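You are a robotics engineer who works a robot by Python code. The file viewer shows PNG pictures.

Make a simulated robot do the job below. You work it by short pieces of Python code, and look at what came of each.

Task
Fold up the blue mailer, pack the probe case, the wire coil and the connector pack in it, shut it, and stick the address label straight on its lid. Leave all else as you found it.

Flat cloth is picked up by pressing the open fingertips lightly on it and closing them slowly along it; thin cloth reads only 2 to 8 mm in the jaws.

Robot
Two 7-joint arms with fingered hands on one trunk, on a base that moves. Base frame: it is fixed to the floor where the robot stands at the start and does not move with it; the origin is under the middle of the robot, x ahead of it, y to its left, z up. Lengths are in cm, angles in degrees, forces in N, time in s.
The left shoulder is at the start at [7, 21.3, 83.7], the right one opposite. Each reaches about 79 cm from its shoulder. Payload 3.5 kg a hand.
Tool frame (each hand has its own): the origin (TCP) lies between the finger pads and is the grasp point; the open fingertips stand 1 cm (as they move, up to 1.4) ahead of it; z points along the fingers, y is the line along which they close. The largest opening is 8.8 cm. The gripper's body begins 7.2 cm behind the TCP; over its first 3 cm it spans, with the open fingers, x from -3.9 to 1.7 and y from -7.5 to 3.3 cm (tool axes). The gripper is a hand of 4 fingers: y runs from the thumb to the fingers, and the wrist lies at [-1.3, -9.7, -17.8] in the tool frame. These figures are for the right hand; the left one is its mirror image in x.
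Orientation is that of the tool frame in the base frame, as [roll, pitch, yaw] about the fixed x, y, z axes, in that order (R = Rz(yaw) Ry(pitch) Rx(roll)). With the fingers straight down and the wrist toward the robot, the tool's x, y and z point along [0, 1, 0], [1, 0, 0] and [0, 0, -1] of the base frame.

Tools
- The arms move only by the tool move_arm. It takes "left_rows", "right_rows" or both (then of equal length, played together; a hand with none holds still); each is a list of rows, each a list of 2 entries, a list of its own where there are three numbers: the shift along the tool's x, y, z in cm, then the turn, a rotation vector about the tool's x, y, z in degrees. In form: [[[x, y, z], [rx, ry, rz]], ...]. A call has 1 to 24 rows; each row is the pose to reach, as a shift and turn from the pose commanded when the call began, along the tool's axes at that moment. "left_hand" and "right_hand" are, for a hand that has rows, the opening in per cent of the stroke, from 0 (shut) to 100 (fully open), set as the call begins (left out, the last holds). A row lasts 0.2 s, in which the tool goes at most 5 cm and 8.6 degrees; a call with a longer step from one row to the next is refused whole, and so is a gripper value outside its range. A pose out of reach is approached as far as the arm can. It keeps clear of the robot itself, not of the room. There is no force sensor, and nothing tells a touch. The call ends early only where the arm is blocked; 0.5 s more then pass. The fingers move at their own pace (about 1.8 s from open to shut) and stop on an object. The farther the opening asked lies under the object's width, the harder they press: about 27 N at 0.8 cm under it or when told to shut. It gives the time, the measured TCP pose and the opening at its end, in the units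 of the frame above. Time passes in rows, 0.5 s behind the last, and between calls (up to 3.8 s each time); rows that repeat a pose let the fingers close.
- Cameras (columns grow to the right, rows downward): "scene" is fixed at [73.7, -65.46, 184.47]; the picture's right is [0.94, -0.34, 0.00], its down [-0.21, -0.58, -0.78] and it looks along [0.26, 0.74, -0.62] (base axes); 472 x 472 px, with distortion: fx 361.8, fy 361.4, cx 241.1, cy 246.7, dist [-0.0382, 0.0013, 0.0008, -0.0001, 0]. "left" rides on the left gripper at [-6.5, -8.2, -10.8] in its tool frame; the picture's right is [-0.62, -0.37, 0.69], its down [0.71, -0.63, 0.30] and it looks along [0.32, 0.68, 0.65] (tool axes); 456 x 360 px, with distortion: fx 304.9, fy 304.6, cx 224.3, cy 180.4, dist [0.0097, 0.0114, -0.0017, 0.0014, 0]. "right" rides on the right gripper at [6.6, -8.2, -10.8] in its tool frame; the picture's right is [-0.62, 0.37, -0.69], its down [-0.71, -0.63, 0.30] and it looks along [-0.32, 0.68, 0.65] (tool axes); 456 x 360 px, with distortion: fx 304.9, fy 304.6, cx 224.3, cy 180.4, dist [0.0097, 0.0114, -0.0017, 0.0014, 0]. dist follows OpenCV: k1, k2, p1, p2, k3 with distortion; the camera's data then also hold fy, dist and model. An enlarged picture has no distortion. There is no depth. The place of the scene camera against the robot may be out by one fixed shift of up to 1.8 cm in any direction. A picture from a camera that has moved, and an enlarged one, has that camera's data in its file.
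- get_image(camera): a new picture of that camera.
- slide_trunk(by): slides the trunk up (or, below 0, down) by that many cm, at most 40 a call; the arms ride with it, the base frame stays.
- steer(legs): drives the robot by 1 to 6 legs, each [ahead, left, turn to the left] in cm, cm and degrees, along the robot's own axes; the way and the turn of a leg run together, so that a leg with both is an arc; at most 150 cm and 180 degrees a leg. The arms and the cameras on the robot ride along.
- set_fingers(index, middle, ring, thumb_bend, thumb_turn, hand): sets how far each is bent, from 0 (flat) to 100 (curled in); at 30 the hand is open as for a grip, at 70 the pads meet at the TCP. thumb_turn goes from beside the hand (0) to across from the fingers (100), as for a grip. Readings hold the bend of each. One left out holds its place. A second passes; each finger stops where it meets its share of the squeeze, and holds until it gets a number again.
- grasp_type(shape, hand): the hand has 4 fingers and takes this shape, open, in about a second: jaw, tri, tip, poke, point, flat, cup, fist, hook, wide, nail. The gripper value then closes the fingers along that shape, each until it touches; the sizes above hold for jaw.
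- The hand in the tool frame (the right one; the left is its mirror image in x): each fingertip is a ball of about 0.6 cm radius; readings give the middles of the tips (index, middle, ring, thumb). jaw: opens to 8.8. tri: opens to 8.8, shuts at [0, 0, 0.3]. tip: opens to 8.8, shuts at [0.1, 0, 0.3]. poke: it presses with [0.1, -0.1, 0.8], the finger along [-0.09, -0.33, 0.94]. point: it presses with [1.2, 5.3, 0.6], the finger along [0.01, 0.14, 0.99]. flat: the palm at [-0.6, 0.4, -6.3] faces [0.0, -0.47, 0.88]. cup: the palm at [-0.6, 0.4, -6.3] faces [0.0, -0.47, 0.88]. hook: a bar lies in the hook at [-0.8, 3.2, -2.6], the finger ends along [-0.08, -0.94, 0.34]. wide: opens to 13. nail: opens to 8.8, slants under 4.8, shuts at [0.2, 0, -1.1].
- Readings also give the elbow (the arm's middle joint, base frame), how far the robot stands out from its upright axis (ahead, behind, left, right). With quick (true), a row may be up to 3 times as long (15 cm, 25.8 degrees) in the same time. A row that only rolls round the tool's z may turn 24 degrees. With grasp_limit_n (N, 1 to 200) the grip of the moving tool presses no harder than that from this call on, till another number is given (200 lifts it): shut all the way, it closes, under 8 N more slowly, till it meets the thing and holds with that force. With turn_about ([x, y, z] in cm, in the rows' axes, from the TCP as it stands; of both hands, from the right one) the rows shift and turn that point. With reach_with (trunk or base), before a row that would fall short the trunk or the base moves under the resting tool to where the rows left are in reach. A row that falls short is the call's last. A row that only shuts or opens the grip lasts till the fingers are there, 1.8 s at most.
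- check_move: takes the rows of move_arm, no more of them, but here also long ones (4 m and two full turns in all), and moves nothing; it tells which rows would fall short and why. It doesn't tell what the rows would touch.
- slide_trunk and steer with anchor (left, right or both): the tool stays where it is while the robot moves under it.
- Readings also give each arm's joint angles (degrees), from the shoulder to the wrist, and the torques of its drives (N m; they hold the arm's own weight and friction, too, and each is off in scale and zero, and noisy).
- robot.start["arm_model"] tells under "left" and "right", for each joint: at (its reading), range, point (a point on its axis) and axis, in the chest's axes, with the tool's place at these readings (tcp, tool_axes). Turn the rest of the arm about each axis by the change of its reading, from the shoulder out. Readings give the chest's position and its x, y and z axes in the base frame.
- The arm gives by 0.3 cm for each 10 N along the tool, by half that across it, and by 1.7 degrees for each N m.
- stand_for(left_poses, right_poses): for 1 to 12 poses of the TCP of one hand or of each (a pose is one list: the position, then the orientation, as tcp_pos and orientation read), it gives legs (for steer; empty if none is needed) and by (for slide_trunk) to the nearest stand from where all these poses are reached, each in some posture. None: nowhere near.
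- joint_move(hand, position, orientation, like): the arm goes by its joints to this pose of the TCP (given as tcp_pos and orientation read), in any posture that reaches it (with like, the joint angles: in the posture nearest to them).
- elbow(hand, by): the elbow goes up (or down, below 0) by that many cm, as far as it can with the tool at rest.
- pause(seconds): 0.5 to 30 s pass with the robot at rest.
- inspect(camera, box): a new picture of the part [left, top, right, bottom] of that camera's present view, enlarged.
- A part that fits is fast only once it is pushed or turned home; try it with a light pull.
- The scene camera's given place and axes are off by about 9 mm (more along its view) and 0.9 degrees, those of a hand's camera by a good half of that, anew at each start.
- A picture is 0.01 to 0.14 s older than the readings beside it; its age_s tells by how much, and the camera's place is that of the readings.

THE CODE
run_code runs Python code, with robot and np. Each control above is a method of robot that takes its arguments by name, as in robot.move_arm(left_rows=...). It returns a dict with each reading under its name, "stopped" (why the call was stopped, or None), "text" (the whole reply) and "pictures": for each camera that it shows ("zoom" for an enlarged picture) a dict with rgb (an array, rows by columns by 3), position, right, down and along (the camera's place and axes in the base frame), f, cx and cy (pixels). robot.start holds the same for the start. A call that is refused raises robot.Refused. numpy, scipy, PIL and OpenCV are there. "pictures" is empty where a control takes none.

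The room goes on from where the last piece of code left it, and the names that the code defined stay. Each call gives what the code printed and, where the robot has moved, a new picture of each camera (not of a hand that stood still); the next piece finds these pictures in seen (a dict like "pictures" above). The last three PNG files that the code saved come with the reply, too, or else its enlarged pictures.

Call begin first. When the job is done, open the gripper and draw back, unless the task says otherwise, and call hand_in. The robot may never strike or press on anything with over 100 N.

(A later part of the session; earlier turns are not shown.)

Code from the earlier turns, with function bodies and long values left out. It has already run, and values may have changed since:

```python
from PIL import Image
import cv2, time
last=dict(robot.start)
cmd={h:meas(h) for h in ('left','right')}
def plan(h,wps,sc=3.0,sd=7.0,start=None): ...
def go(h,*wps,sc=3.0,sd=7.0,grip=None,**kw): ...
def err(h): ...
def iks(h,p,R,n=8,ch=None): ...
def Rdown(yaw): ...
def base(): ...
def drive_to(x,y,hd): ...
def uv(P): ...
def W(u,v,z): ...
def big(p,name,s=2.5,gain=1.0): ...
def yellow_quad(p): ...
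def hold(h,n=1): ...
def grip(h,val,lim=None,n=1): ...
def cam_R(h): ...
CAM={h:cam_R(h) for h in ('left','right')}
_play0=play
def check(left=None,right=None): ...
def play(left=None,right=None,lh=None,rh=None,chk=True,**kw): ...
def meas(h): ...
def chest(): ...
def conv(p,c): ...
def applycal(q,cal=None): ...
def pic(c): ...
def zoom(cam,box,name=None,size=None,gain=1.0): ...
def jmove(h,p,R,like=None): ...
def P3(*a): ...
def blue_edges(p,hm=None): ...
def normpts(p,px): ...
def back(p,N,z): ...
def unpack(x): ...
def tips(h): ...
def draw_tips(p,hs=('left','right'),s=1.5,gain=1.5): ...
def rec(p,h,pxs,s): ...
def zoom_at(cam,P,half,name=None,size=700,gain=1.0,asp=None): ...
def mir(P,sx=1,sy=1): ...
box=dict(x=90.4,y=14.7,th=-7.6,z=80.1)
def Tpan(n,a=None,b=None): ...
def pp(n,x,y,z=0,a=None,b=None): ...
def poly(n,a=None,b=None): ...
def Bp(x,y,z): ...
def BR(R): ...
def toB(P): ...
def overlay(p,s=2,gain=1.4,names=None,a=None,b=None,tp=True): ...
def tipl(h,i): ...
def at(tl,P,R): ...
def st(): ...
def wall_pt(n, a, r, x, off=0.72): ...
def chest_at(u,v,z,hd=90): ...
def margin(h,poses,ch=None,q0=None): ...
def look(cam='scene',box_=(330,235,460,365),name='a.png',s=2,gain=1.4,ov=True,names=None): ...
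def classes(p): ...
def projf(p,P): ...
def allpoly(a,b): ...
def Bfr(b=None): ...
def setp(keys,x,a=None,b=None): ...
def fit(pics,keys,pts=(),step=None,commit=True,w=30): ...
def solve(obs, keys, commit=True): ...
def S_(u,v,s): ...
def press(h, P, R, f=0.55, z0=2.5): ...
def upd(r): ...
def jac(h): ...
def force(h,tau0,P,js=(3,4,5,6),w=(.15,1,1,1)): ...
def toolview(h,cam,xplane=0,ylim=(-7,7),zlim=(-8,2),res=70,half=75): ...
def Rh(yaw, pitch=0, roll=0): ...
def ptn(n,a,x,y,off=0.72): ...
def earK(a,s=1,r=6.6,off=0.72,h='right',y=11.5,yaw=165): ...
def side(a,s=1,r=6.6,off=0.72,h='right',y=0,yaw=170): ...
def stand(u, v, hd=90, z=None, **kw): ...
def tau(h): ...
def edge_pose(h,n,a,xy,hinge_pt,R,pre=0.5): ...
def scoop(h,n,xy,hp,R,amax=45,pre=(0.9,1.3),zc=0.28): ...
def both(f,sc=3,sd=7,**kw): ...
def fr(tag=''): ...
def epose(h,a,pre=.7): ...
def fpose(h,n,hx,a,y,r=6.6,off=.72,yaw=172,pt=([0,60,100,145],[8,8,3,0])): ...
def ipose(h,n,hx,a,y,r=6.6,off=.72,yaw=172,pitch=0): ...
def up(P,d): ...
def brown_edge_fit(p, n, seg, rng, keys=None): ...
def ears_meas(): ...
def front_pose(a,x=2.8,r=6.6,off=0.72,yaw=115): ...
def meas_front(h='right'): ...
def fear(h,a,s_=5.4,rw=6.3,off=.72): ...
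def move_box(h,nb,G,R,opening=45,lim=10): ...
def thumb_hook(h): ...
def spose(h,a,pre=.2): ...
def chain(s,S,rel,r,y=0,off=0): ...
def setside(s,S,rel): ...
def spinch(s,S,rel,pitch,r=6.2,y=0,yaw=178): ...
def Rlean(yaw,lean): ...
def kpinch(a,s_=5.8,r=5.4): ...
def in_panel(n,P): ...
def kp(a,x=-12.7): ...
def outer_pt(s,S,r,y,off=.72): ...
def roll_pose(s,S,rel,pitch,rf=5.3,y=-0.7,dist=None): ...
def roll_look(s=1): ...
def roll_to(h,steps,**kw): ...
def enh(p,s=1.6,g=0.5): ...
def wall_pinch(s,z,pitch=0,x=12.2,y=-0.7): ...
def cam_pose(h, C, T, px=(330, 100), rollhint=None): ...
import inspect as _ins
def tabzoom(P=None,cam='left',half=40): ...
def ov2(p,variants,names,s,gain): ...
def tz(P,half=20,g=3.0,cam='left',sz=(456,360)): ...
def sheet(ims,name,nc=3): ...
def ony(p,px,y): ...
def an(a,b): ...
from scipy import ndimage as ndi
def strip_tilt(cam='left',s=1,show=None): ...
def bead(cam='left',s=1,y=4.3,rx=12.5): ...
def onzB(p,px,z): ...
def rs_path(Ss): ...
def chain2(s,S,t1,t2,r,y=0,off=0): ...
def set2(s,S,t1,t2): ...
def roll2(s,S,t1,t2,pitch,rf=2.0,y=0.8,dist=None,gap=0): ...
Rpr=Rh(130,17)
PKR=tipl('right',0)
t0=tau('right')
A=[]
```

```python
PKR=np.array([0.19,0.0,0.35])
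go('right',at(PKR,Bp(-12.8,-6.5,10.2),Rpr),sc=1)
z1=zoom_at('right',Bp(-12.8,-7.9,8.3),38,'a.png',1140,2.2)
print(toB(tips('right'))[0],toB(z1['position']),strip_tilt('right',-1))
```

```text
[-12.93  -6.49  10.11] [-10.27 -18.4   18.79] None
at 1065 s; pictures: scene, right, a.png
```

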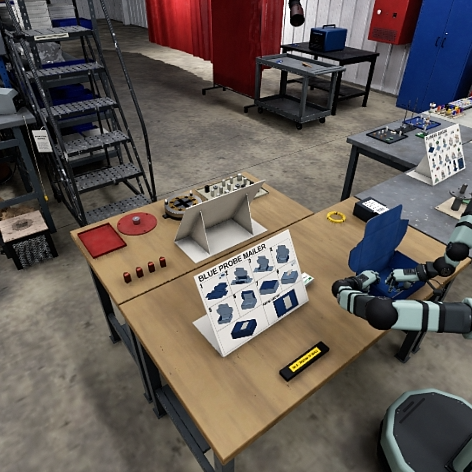

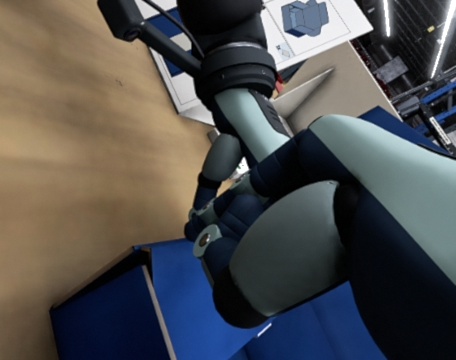

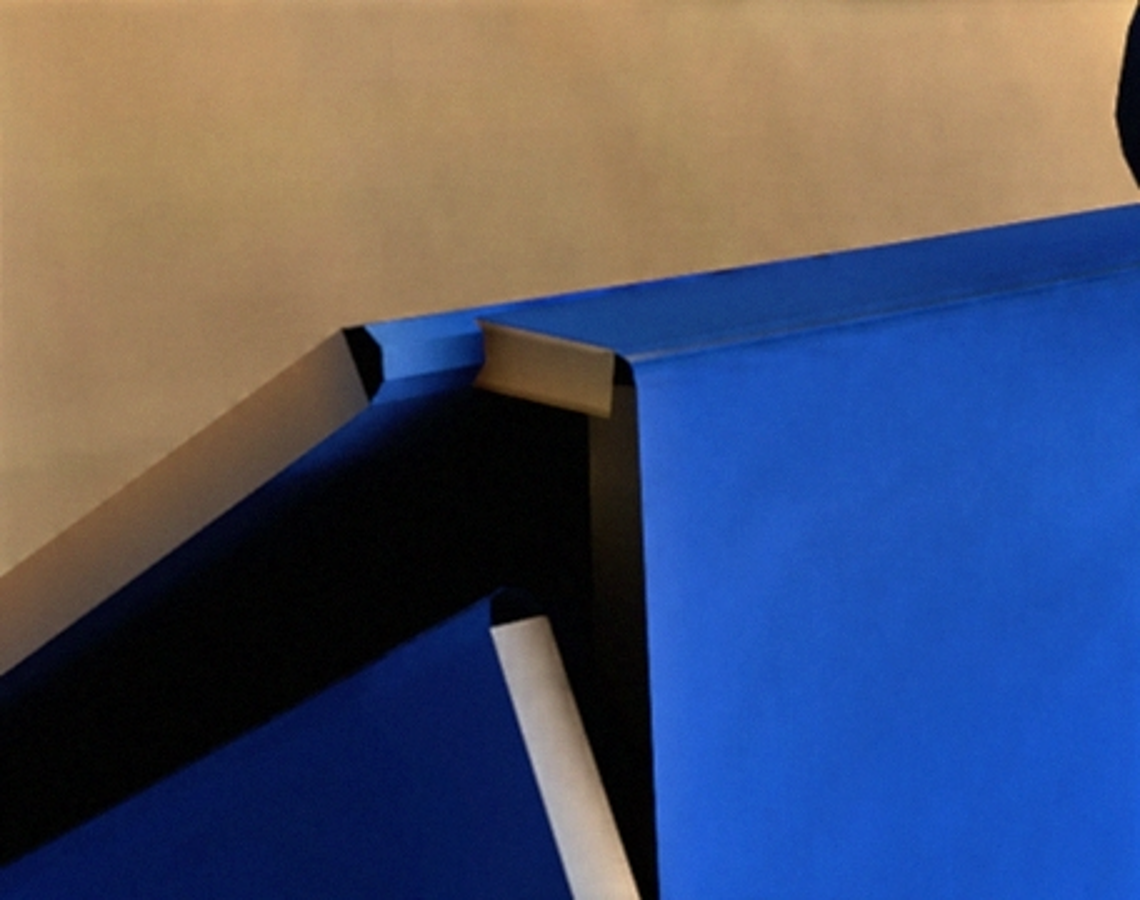

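```python
print('apex',onzB(z1,S_(612,384,2.5),8.35),'c1 end',onzB(z1,S_(357,365,2.5),7.83),'F end',onzB(z1,S_(520,622,2.5),7.95))
```

```text
apex [-12.99  -7.71   8.35] c1 end [-13.33  -8.2    7.83] F end [-12.41  -7.99   7.95]
at 1065 s; pictures: none, as the robot has not moved
```

```python
def strip_tilt(cam='left',s=1,show=None,P0=None,half=30):
    p=zoom_at(cam,Bp(s*12.5,-8.0,8.1) if P0 is None else P0,half); im=cv2.GaussianBlur(p['rgb'].astype(np.float32),(0,0),1.0)
    r,g,b=im[...,0],im[...,1],im[...,2]
    br=(r>b*1.25+2)&(r>16); bl=(b>r*1.8)&(b>25)
    lab,n=ndi.label(br); best=None
    for i in range(1,n+1):
        m=lab==i
        if not 250<m.sum()<6000 or m[0].any() or m[-1].any() or m[:,0].any() or m[:,-1].any(): continue
        e=m&ndi.binary_dilation(bl,iterations=4)&~ndi.binary_erosion(m)
        if e.sum()<30: continue
        ys,xs=np.nonzero(e); P=np.array([ony(p,(x,y),-8.0) for x,y in zip(xs,ys)])[:,[0,2]]
        rs=np.random.RandomState(0); bi=None
        for _ in range(300):
            a,c=P[rs.choice(len(P),2,replace=False)]
            if np.linalg.norm(a-c)<.2: continue
            d=(c-a)/np.linalg.norm(c-a); ins=np.abs((P-a)@[-d[1],d[0]])<.01
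            if bi is None or ins.sum()>bi.sum(): bi=ins
        if bi is None: continue
        q=P[bi]; d=np.linalg.svd(q-q.mean(0))[2][0]; d*=-s*np.sign(d[0])
        if best is None or bi.sum()>best[0]: best=(bi.sum(),np.degrees(np.arctan2(d[1],abs(d[0]))),q.mean(0))
    if show is not None: show.append(np.clip(p['rgb']*2.0,0,255).astype(np.uint8))
    return None if best is None else (round(float(best[1]),1),int(best[0]),np.round(best[2],2))
EX=BR(np.eye(3))[:,0]; EY=BR(np.eye(3))[:,1]
go('right',at(PKR,Bp(-13.0,-6.5,9.5),Rpr),sc=.5); t0=tau('right')
go('right',at(PKR,Bp(-13.0,-6.5,8.9),Rpr),sc=.4)
A=[]; print(toB(tips('right'))[0],err('right')[0],strip_tilt('right',-1,A))
pl0=cmd['left']
play(left=plan('left',[(pl0[0]+EX*.5,pl0[1])],.17),right=plan('right',[at(PKR,Bp(-12.3,-6.5,8.8),Rpr)],.24))
print(toB(tips('right'))[0],err('right')[0],strip_tilt('right',-1,A))
for x,z in ((-12.2,8.4),(-12.1,8.0),(-12.0,7.65)):
    go('right',at(PKR,Bp(x,-6.5,z),Rpr),sc=.5)
    T=toB(tips('right')); F=force('right',t0,tips('right')[0])[0]
    print(z,'tip',T[0],'err',err('right')[0],'F',F,last['right_bend'][0],'tilt',strip_tilt('right',-1,A))
    if abs(T[0][0]+12.3)>.6 or err('right')[0][2]>1.15: break
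sheet(A,'a.png')
Image.fromarray(np.hstack([overlay(pic('left'),2,1.5),overlay(pic('right'),2,1.5)])).save('b.png')
```

```text
[-13.    -6.53   8.88] [-0.02 -0.   -0.  ] (58.8, 74, array([-13.04,   8.3 ]))
[-12.26  -6.54   8.83] [ 0.03 -0.02  0.05] (55.5, 73, array([-12.49,   8.39]))
8.4 tip [-12.21  -6.61   8.95] err [-0.04  0.    0.41] F [-2.65  2.38  5.62] 71.0 tilt (55.0, 73, array([-12.35,   8.46]))
8.0 tip [-12.25  -6.47   8.92] err [-0.12 -0.01  0.82] F [-2.78  0.22 14.11] 71.0 tilt (52.4, 74, array([-12.35,   8.42]))
7.65 tip [-12.23  -6.59   8.9 ] err [-0.22 -0.04  1.16] F [-4.61  1.4  17.69] 71.0 tilt (49.0, 73, array([-12.35,   8.28]))
at 1069 s; pictures: scene, right, left, a.png, b.png
```

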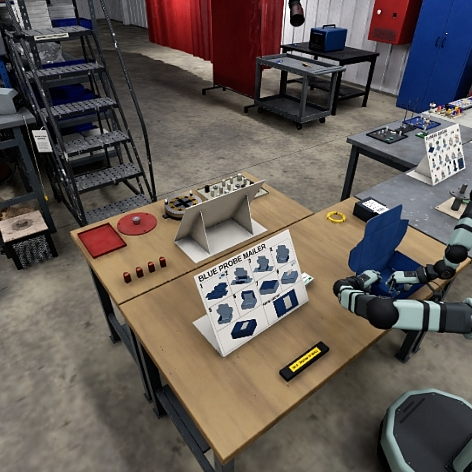

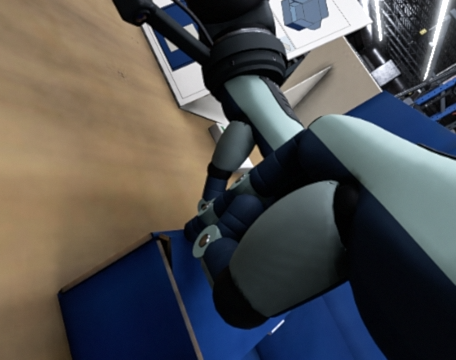

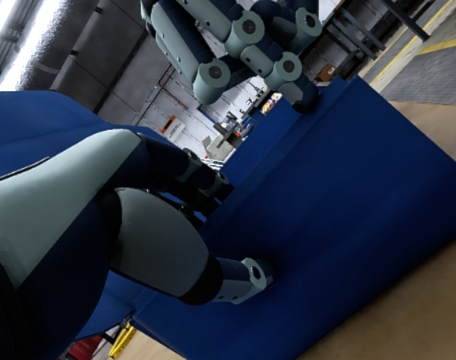

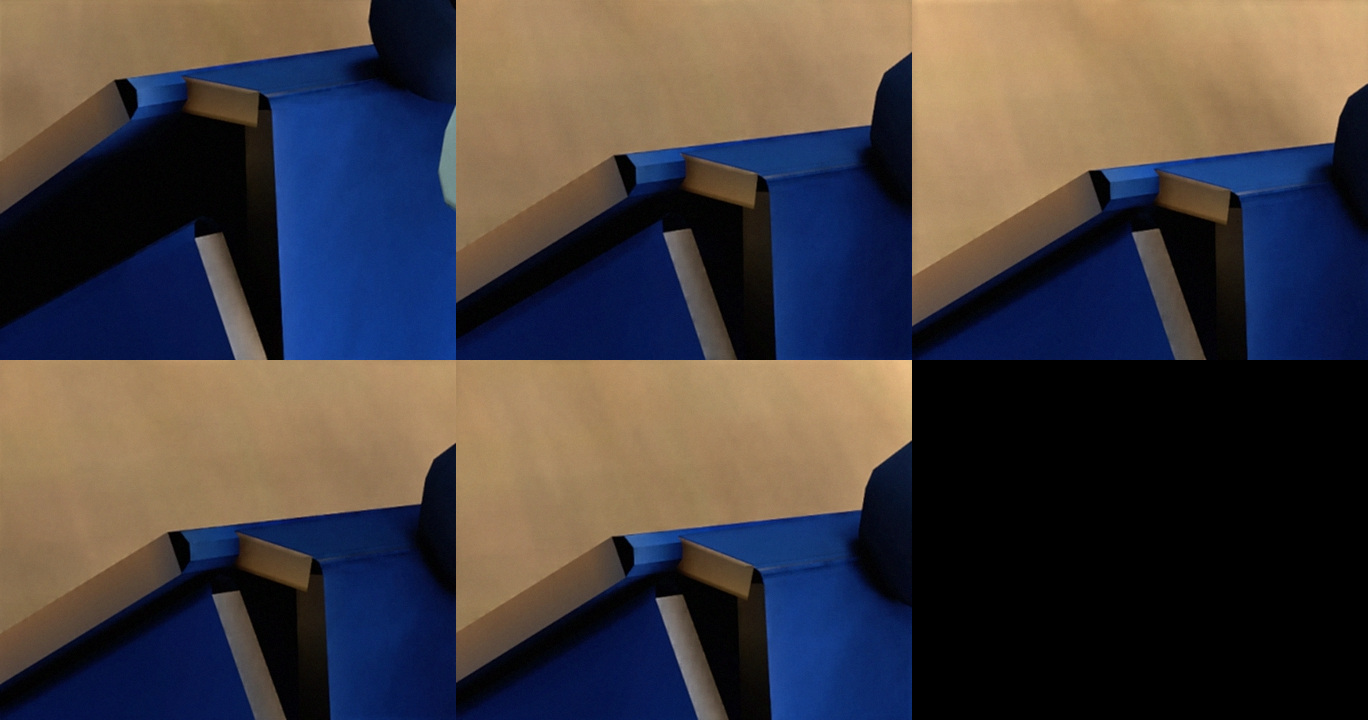

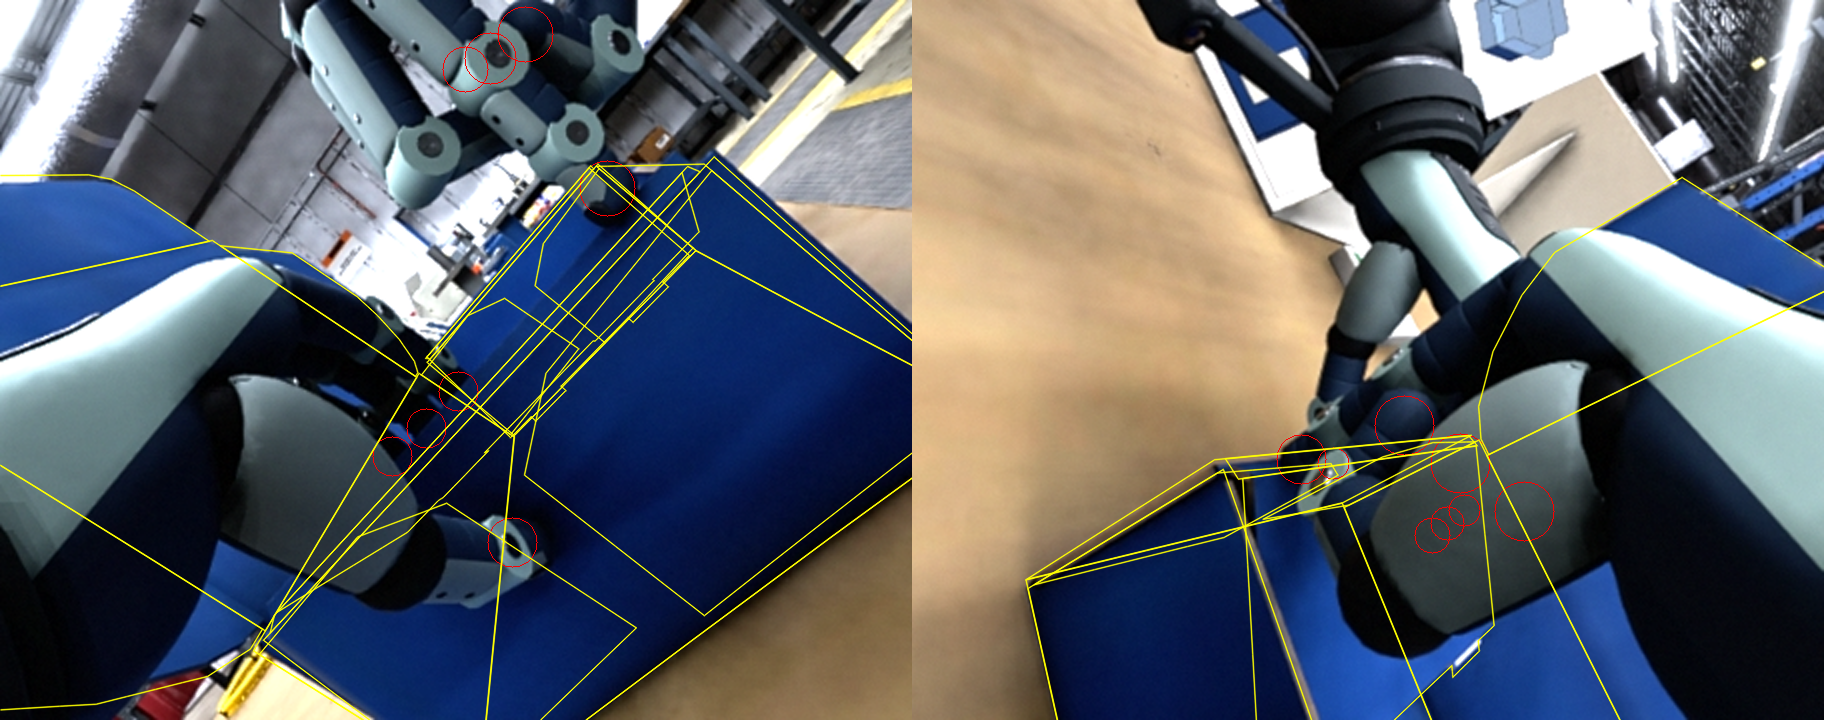

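```python
src=_ins.getsource(_play0).replace('def play(','def _play0(').replace('>1.5 or','>GUARD or').replace('sync(list(P)); raise','(sync(list(P)) if r.get("stopped") else None); raise')
GUARD=2.3; exec(src)
A=[]
for x,z in ((-11.95,7.3),(-11.9,7.0),(-11.85,6.7)):
    go('right',at(PKR,Bp(x,-6.5,z),Rpr),sc=.5)
    T=toB(tips('right')); F=force('right',t0,tips('right')[0])[0]
    print(z,'tip',T[0],'err',err('right')[0],'F',F,last['right_bend'][0],'tilt',strip_tilt('right',-1,A),'L err',err('left')[0])
    if abs(T[0][0]+12.2)>.6 or err('right')[0][2]>1.7: break
upd(robot.pause(seconds=4)); print(strip_tilt('right',-1,A))
sheet(A,'a.png',4)
Image.fromarray(np.hstack([overlay(pic('left'),2,1.5),overlay(pic('right'),2,1.5)])).save('b.png')
```

```text
7.3 tip [-12.01  -6.53   8.7 ] err [-0.11  0.09  1.3 ] F [-2.29 -0.86 25.37] 71.0 tilt (41.4, 70, array([-12.33,   8.35])) L err [ 0.1  -0.23  0.02]
7.0 tip [-12.07  -6.53   8.43] err [-0.19 -0.01  1.35] F [-3.39  1.3  24.67] 71.0 tilt (21.9, 71, array([-12.22,   8.28])) L err [ 0.12 -0.17  0.02]
6.7 tip [-12.    -6.44   8.68] err [-0.1  -0.04  1.84] F [-1.64 -1.06 30.26] 70.0 tilt (20.0, 73, array([-12.33,   8.27])) L err [ 0.06 -0.2   0.04]
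(19.4, 70, array([-12.44,   8.23]))
at 1076 s; pictures: scene, right, a.png, b.png
```

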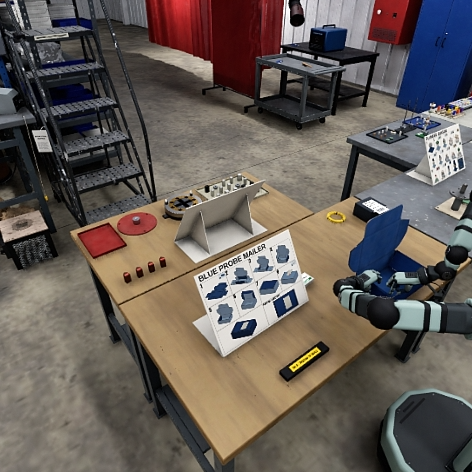

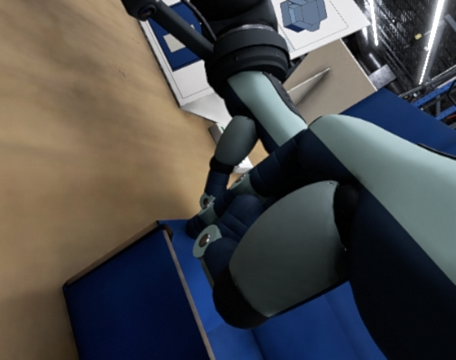

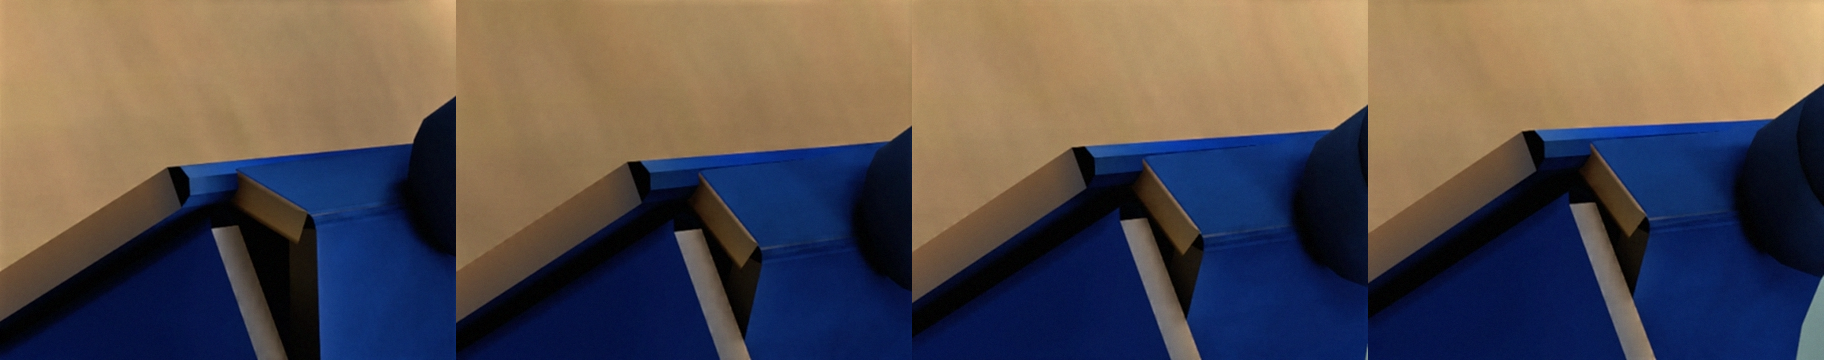

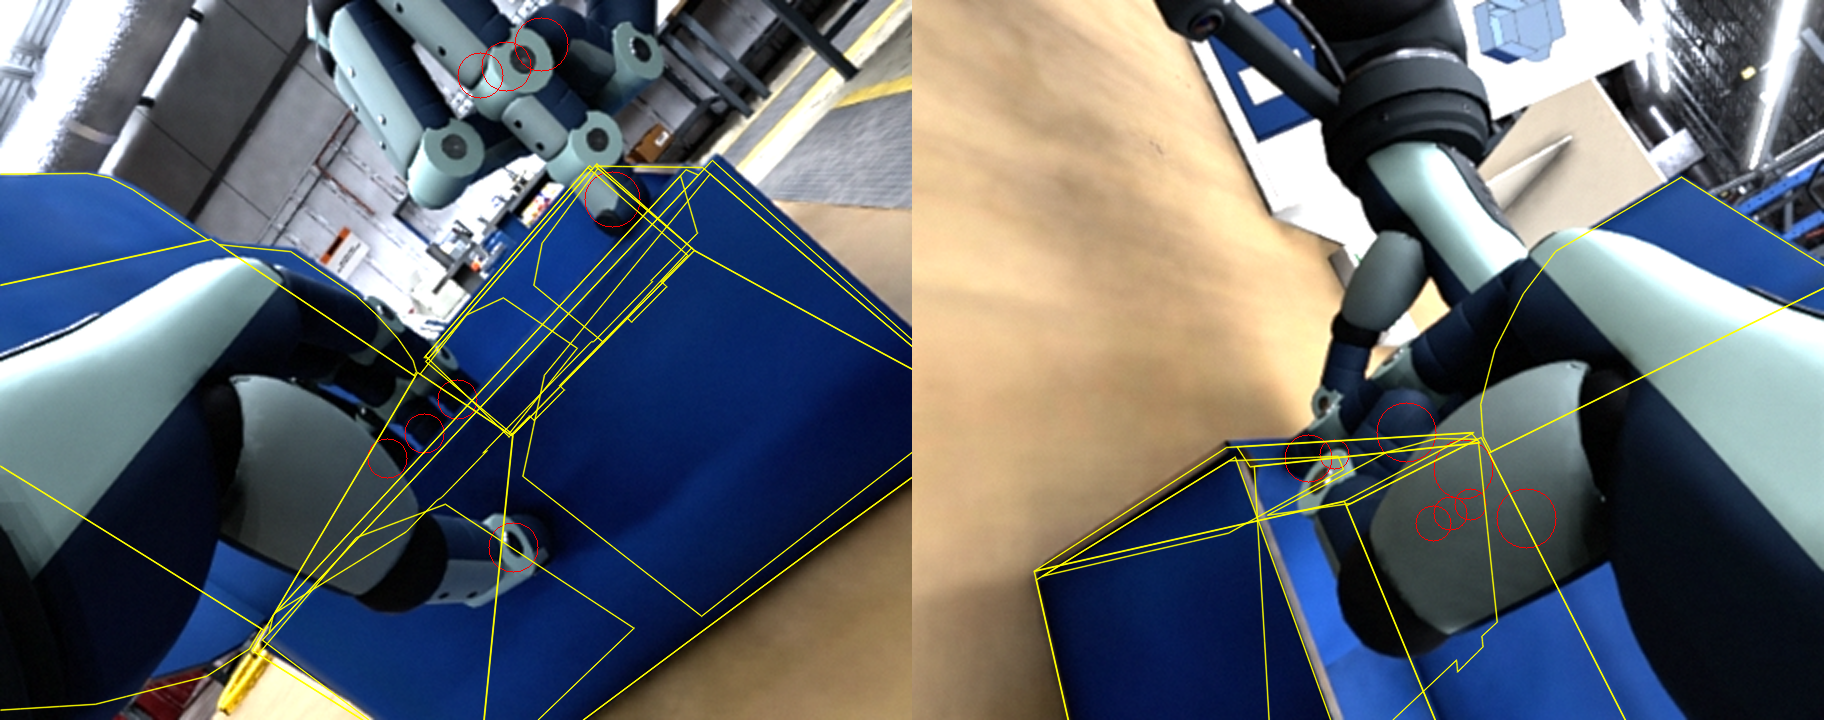

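```python
A=[]; pl1=cmd['left']
for dx in (.25,.5):
    play(left=plan('left',[(pl1[0]-EX*dx*.8,pl1[1])],.15),right=plan('right',[at(PKR,Bp(-11.85-dx,-6.5,6.8),Rpr)],.15))
    T=toB(tips('right')); F=force('right',t0,tips('right')[0])[0]
    print(dx,'tip',T[0],'err',err('right')[0],'F',F,last['right_bend'][0],'tilt',strip_tilt('right',-1,A))
    if T[0][0]<-12.75: break
sheet(A,'a.png',2)
z3=zoom_at('scene',Bp(-8,0,5),30,'c.png',900,2)
```

```text
0.25 tip [-12.17  -6.44   8.6 ] err [ 0.06 -0.04  1.62] F [-0.29 -6.25 29.79] 69.0 tilt (20.7, 70, array([-12.66,   8.17]))
0.5 tip [-12.58  -6.43   8.67] err [-0.1  -0.24  1.64] F [-1.29 -5.17 27.73] 67.0 tilt (22.9, 67, array([-12.93,   8.41]))
at 1077 s; pictures: scene, right, left, a.png, c.png
```

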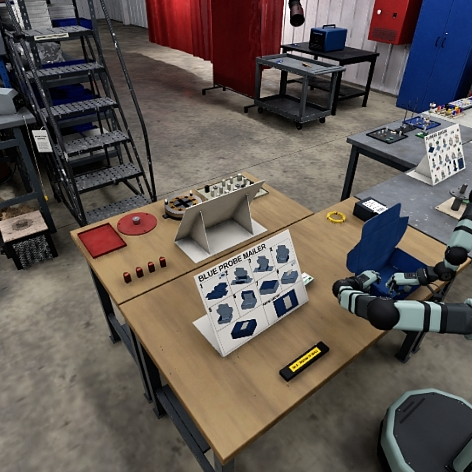

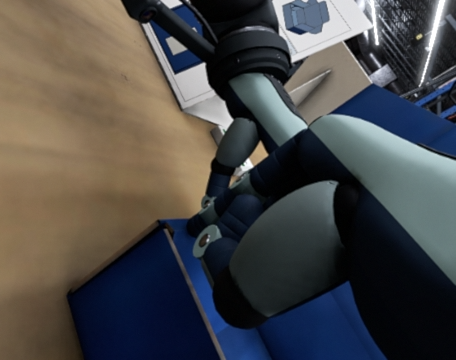

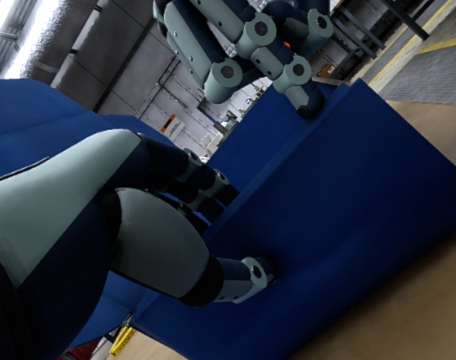

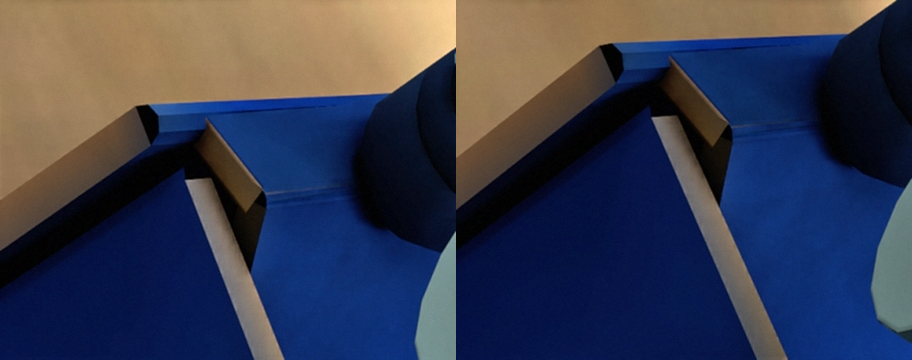

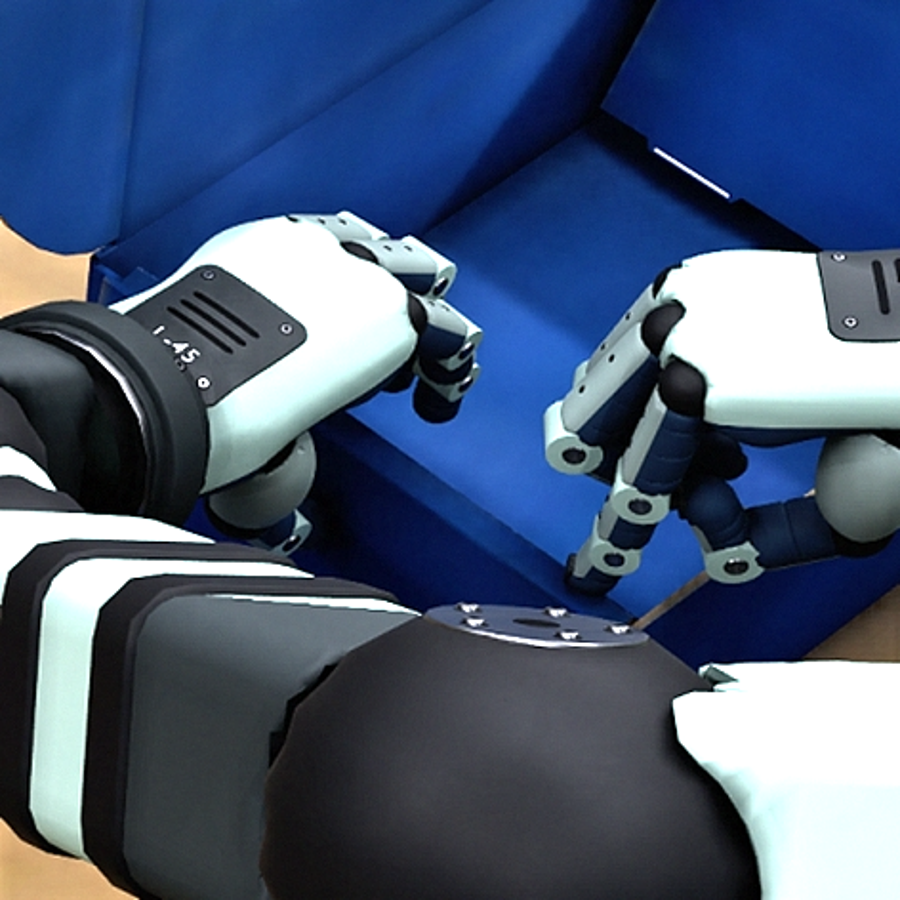

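```python
play(left=plan('left',[pl1],.15),right=plan('right',[at(PKR,Bp(-11.8,-6.5,7.1),Rpr)],.2))
A=[]; print(strip_tilt('right',-1,A),toB(tips('right'))[0])
upd(robot.pause(seconds=5))
go('right',at(PKR,Bp(-12.1,-6.5,8.5),Rpr),at(PKR,Bp(-12.2,-6.5,10),Rpr),sc=.5)
print(strip_tilt('right',-1,A),toB(tips('right'))[0])
sheet(A,'a.png',2)
# camera into the plane of the strip's end
Rt=Rh(175,0); tcam=CAM['right'][0]
Pc=Bp(-2,-7.85,24); P=Pc-Rt@tcam; print(toB(P))
go('right',at(PKR,Bp(-9,-6,14),Rpr),(P,Rt),sc=2)
print(toB(pic('right')['position']))
z1=zoom_at('right',Bp(-12.4,-7.9,7.9),22,'b.png',1140,2.2)
Image.fromarray(overlay(pic('right'),2,1.5)).save('c.png')
```

```text
(18.0, 74, array([-12.25,   8.47])) [-12.07  -6.39   8.6 ]
(24.2, 65, array([-12.26,   8.42])) [-12.28  -6.49  10.1 ]
[-9.67 -0.72 13.11]
[-2.16 -7.18 24.34]
at 1088 s; pictures: scene, right, left, a.png, b.png, c.png
```

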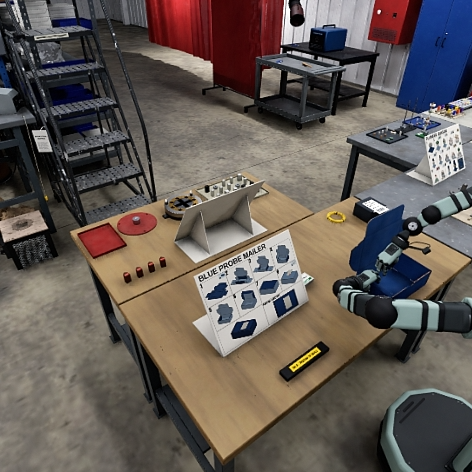

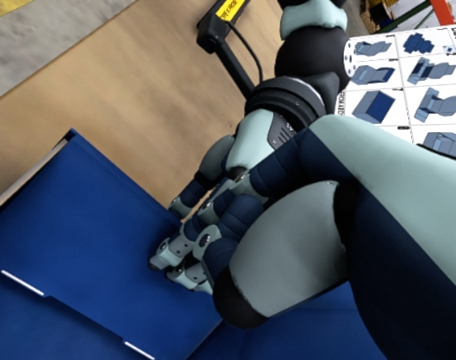

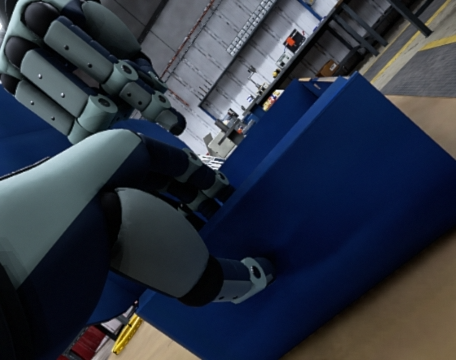

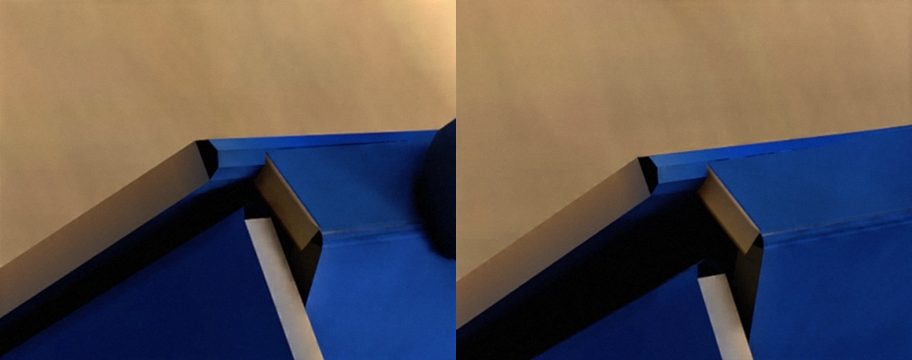

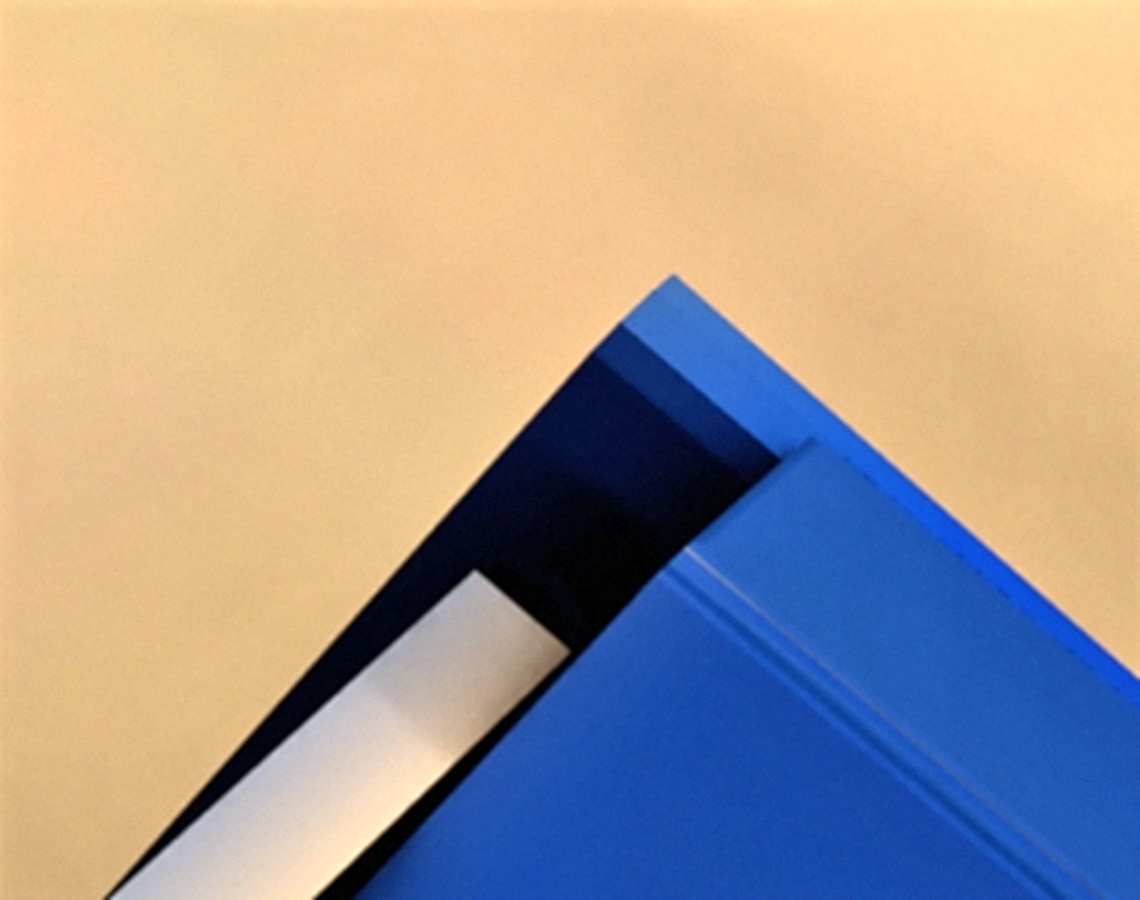

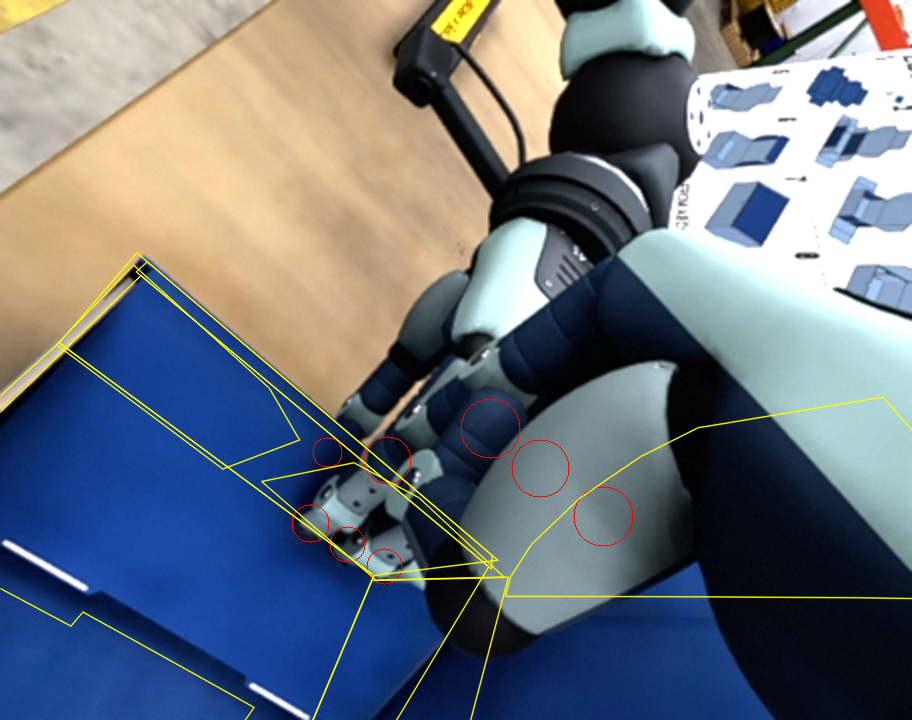

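```python
box['x']+=0.2; set2(-1,87,69,55)
go('right',(Bp(0,-3,14),Rh(170,0)),sc=2)
for a in [(89,69,58,28,3.5,.3),(90,69,68,15,4.6,.0),(90.5,69,78,4,5.3,-.5),(90.5,69,88,0,5.3,-.7)]:
    P,g,Fp,Tp=roll2(-1,*a); go('left',P,sc=.6,sd=4,grip=float(g)); set2(-1,*a[:3])
    T=toB(tips('left')); print(a[:3],round(g),T[1],T[3],err('left')[0])
Image.fromarray(np.hstack([overlay(pic('left'),2,1.5),overlay(pic('right'),2,1.8)])).save('b.png')
```

```text
(89, 69, 58) 44 [-9.11  1.2   6.51] [-13.62   0.3    4.17] [ 0.05  0.02 -0.09]
(90, 69, 68) 45 [-8.57  0.91  5.09] [-13.56   0.05   3.77] [ 0.07  0.02 -0.09]
(90.5, 69, 78) 41 [-8.73  0.43  3.84] [-13.63  -0.52   3.61] [ 0.01 -0.01 -0.08]
(90.5, 69, 88) 32 [-9.64  0.32  3.47] [-12.26  -0.62   3.74] [ 0.08  0.14 -0.1 ]
at 1094 s; pictures: scene, right, left, b.png
```

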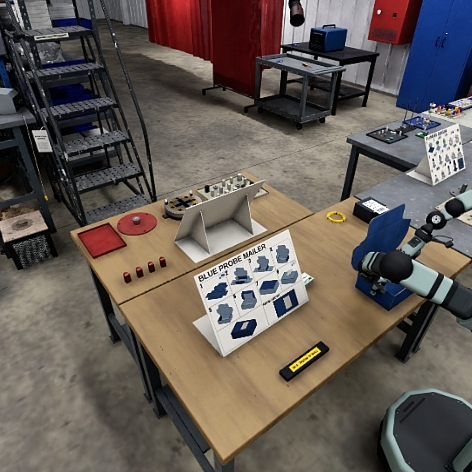

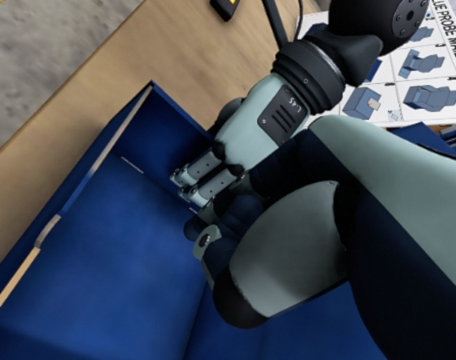

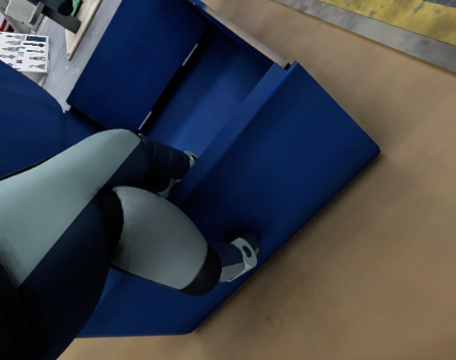

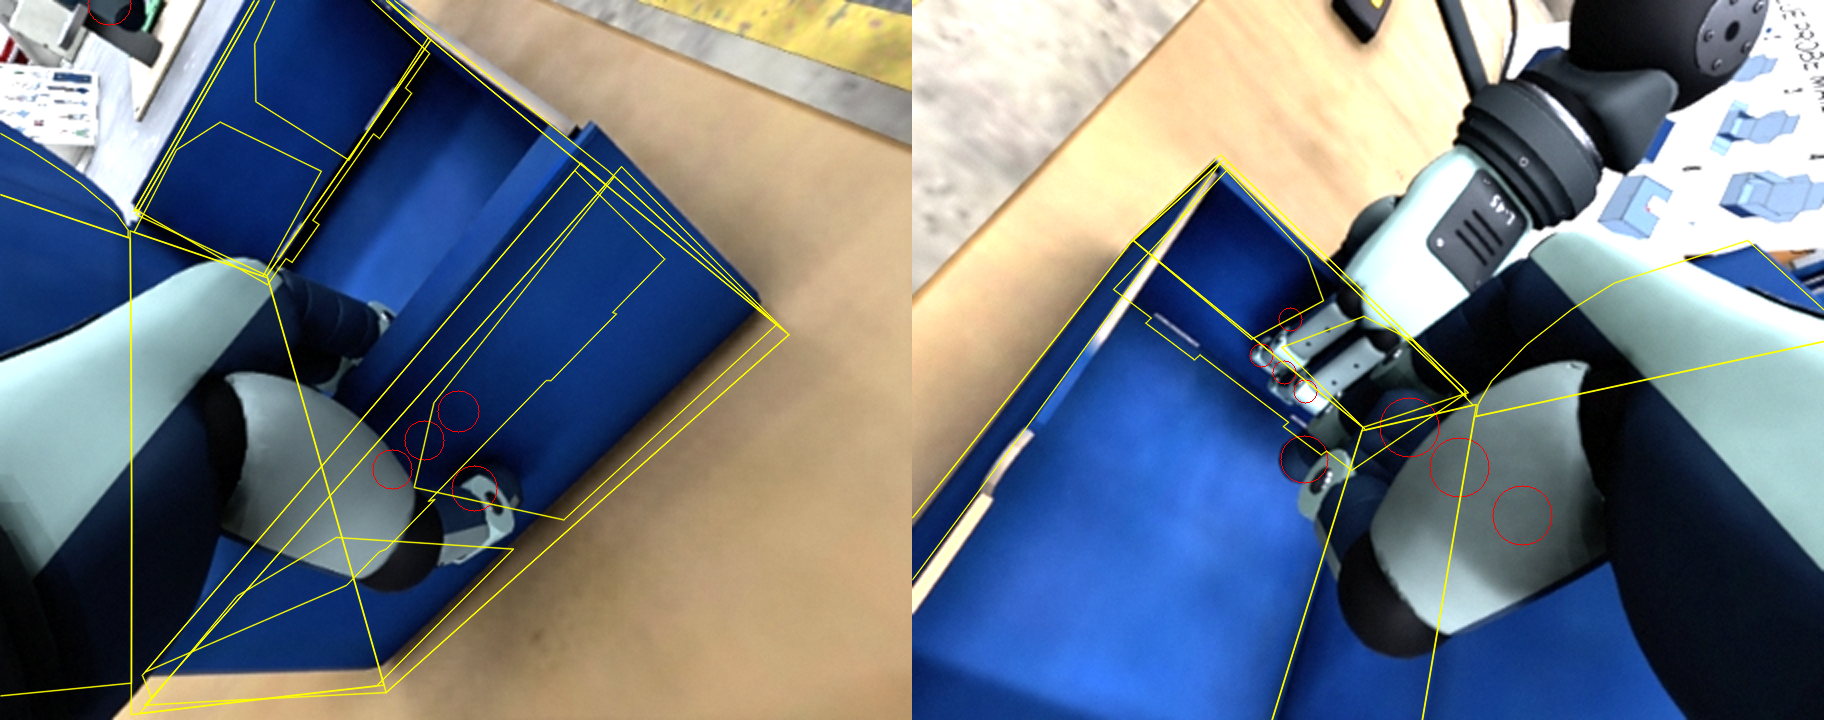

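```python
print(toB(tips('left')),last['left_gripper_width'])
A=[tz(Bp(-11.2,-4.3,0),30,3,'right')]
grip('left',0,8,2)
print(toB(tips('left')))
A.append(tz(Bp(-11.2,-4.3,0),30,3,'right'))
grip('left',38,8,3); upd(robot.pause(seconds=1))
print(toB(tips('left')))
A.append(tz(Bp(-11.2,-4.3,0),30,3,'right'))
sheet(A,'a.png')
Image.fromarray(np.hstack([overlay(pic('left'),2,1.5),overlay(pic('right'),2,1.8)])).save('b.png')
```

```text
[[ -9.73  -1.05   3.36]
 [ -9.64   0.32   3.47]
 [ -9.54   1.74   3.54]
 [-12.26  -0.62   3.74]] 2.63
left width 1.79 bend [64.0, 63.0, 64.0, 63.0, 100.0]
[[-10.08  -1.09   3.34]
 [-10.02   0.36   3.31]
 [-10.2    1.8    3.62]
 [-12.84  -0.56   3.49]]
left width 3.52 bend [55.0, 54.0, 55.0, 54.0, 100.0]
[[ -9.15  -1.03   3.27]
 [ -9.2    0.36   3.29]
 [ -9.14   1.77   3.71]
 [-13.78  -0.6    3.39]]
at 1098 s; pictures: scene, left, a.png, b.png
```

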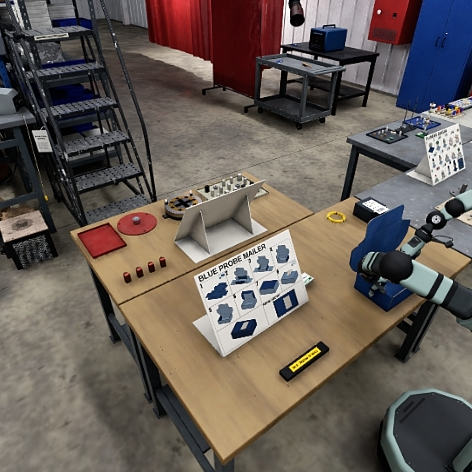

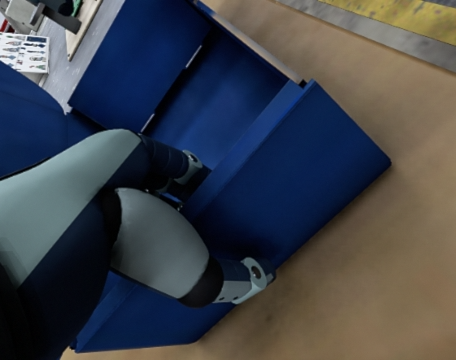

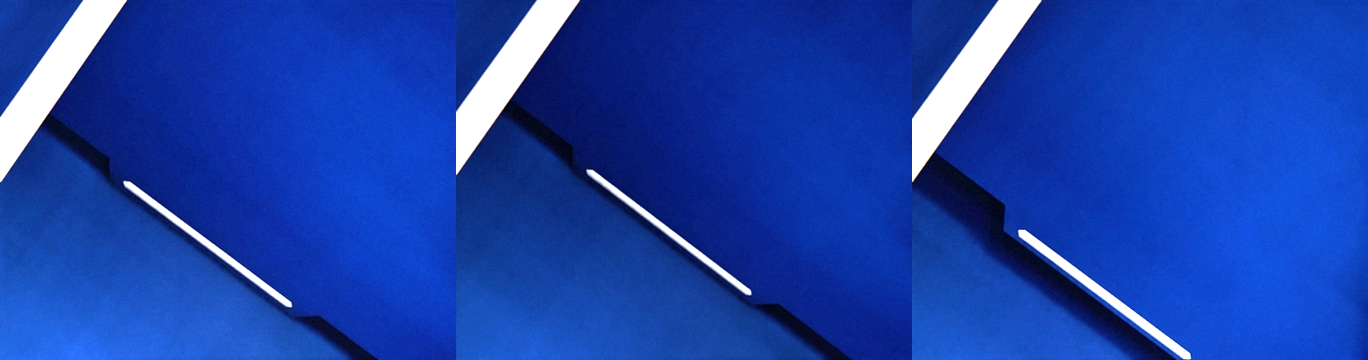

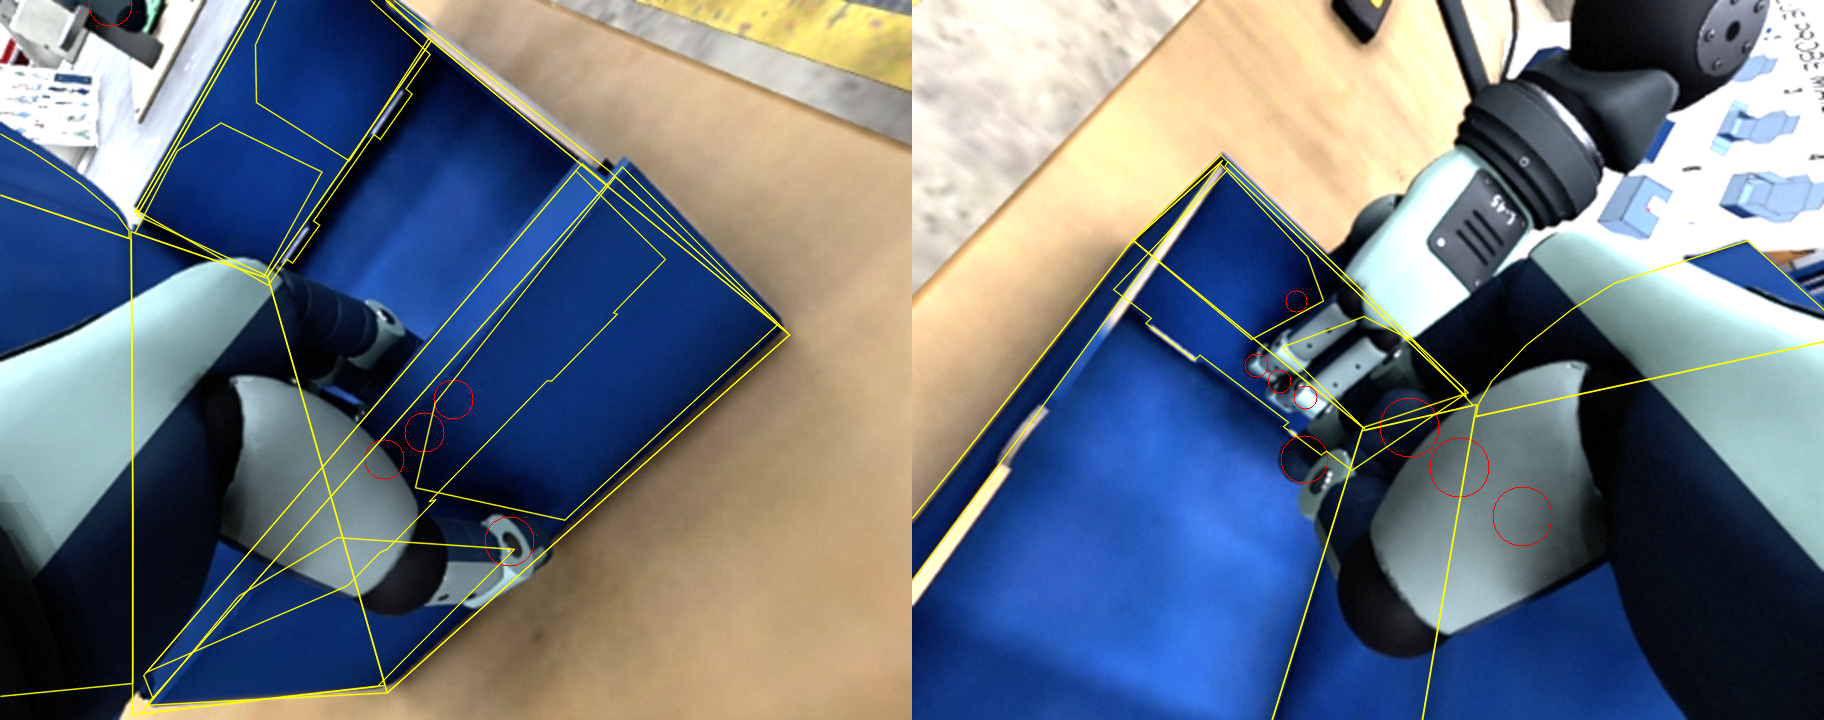

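```python
go('left',at([0,0,.27],Bp(-11.5,-.7,2.5),Rh(0,0)),sc=.6)
grip('left',0,27,3)
print(toB(tips('left')),err('left')[0])
A=[tz(Bp(-11.6,-4.3,0),30,3,'right')]
sheet(A,'a.png',1)
Image.fromarray(np.hstack([overlay(pic('left'),2,1.5),overlay(pic('right'),2,1.8)])).save('b.png')
```

```text
left width 1.37 bend [67.0, 66.0, 66.0, 66.0, 100.0]
[[-10.38  -0.77   2.48]
 [-10.35   0.38   2.5 ]
 [-10.31   1.8    2.69]
 [-11.96  -0.54   2.67]] [ 0.02  0.2  -0.13]
at 1101 s; pictures: scene, left, a.png, b.png
```

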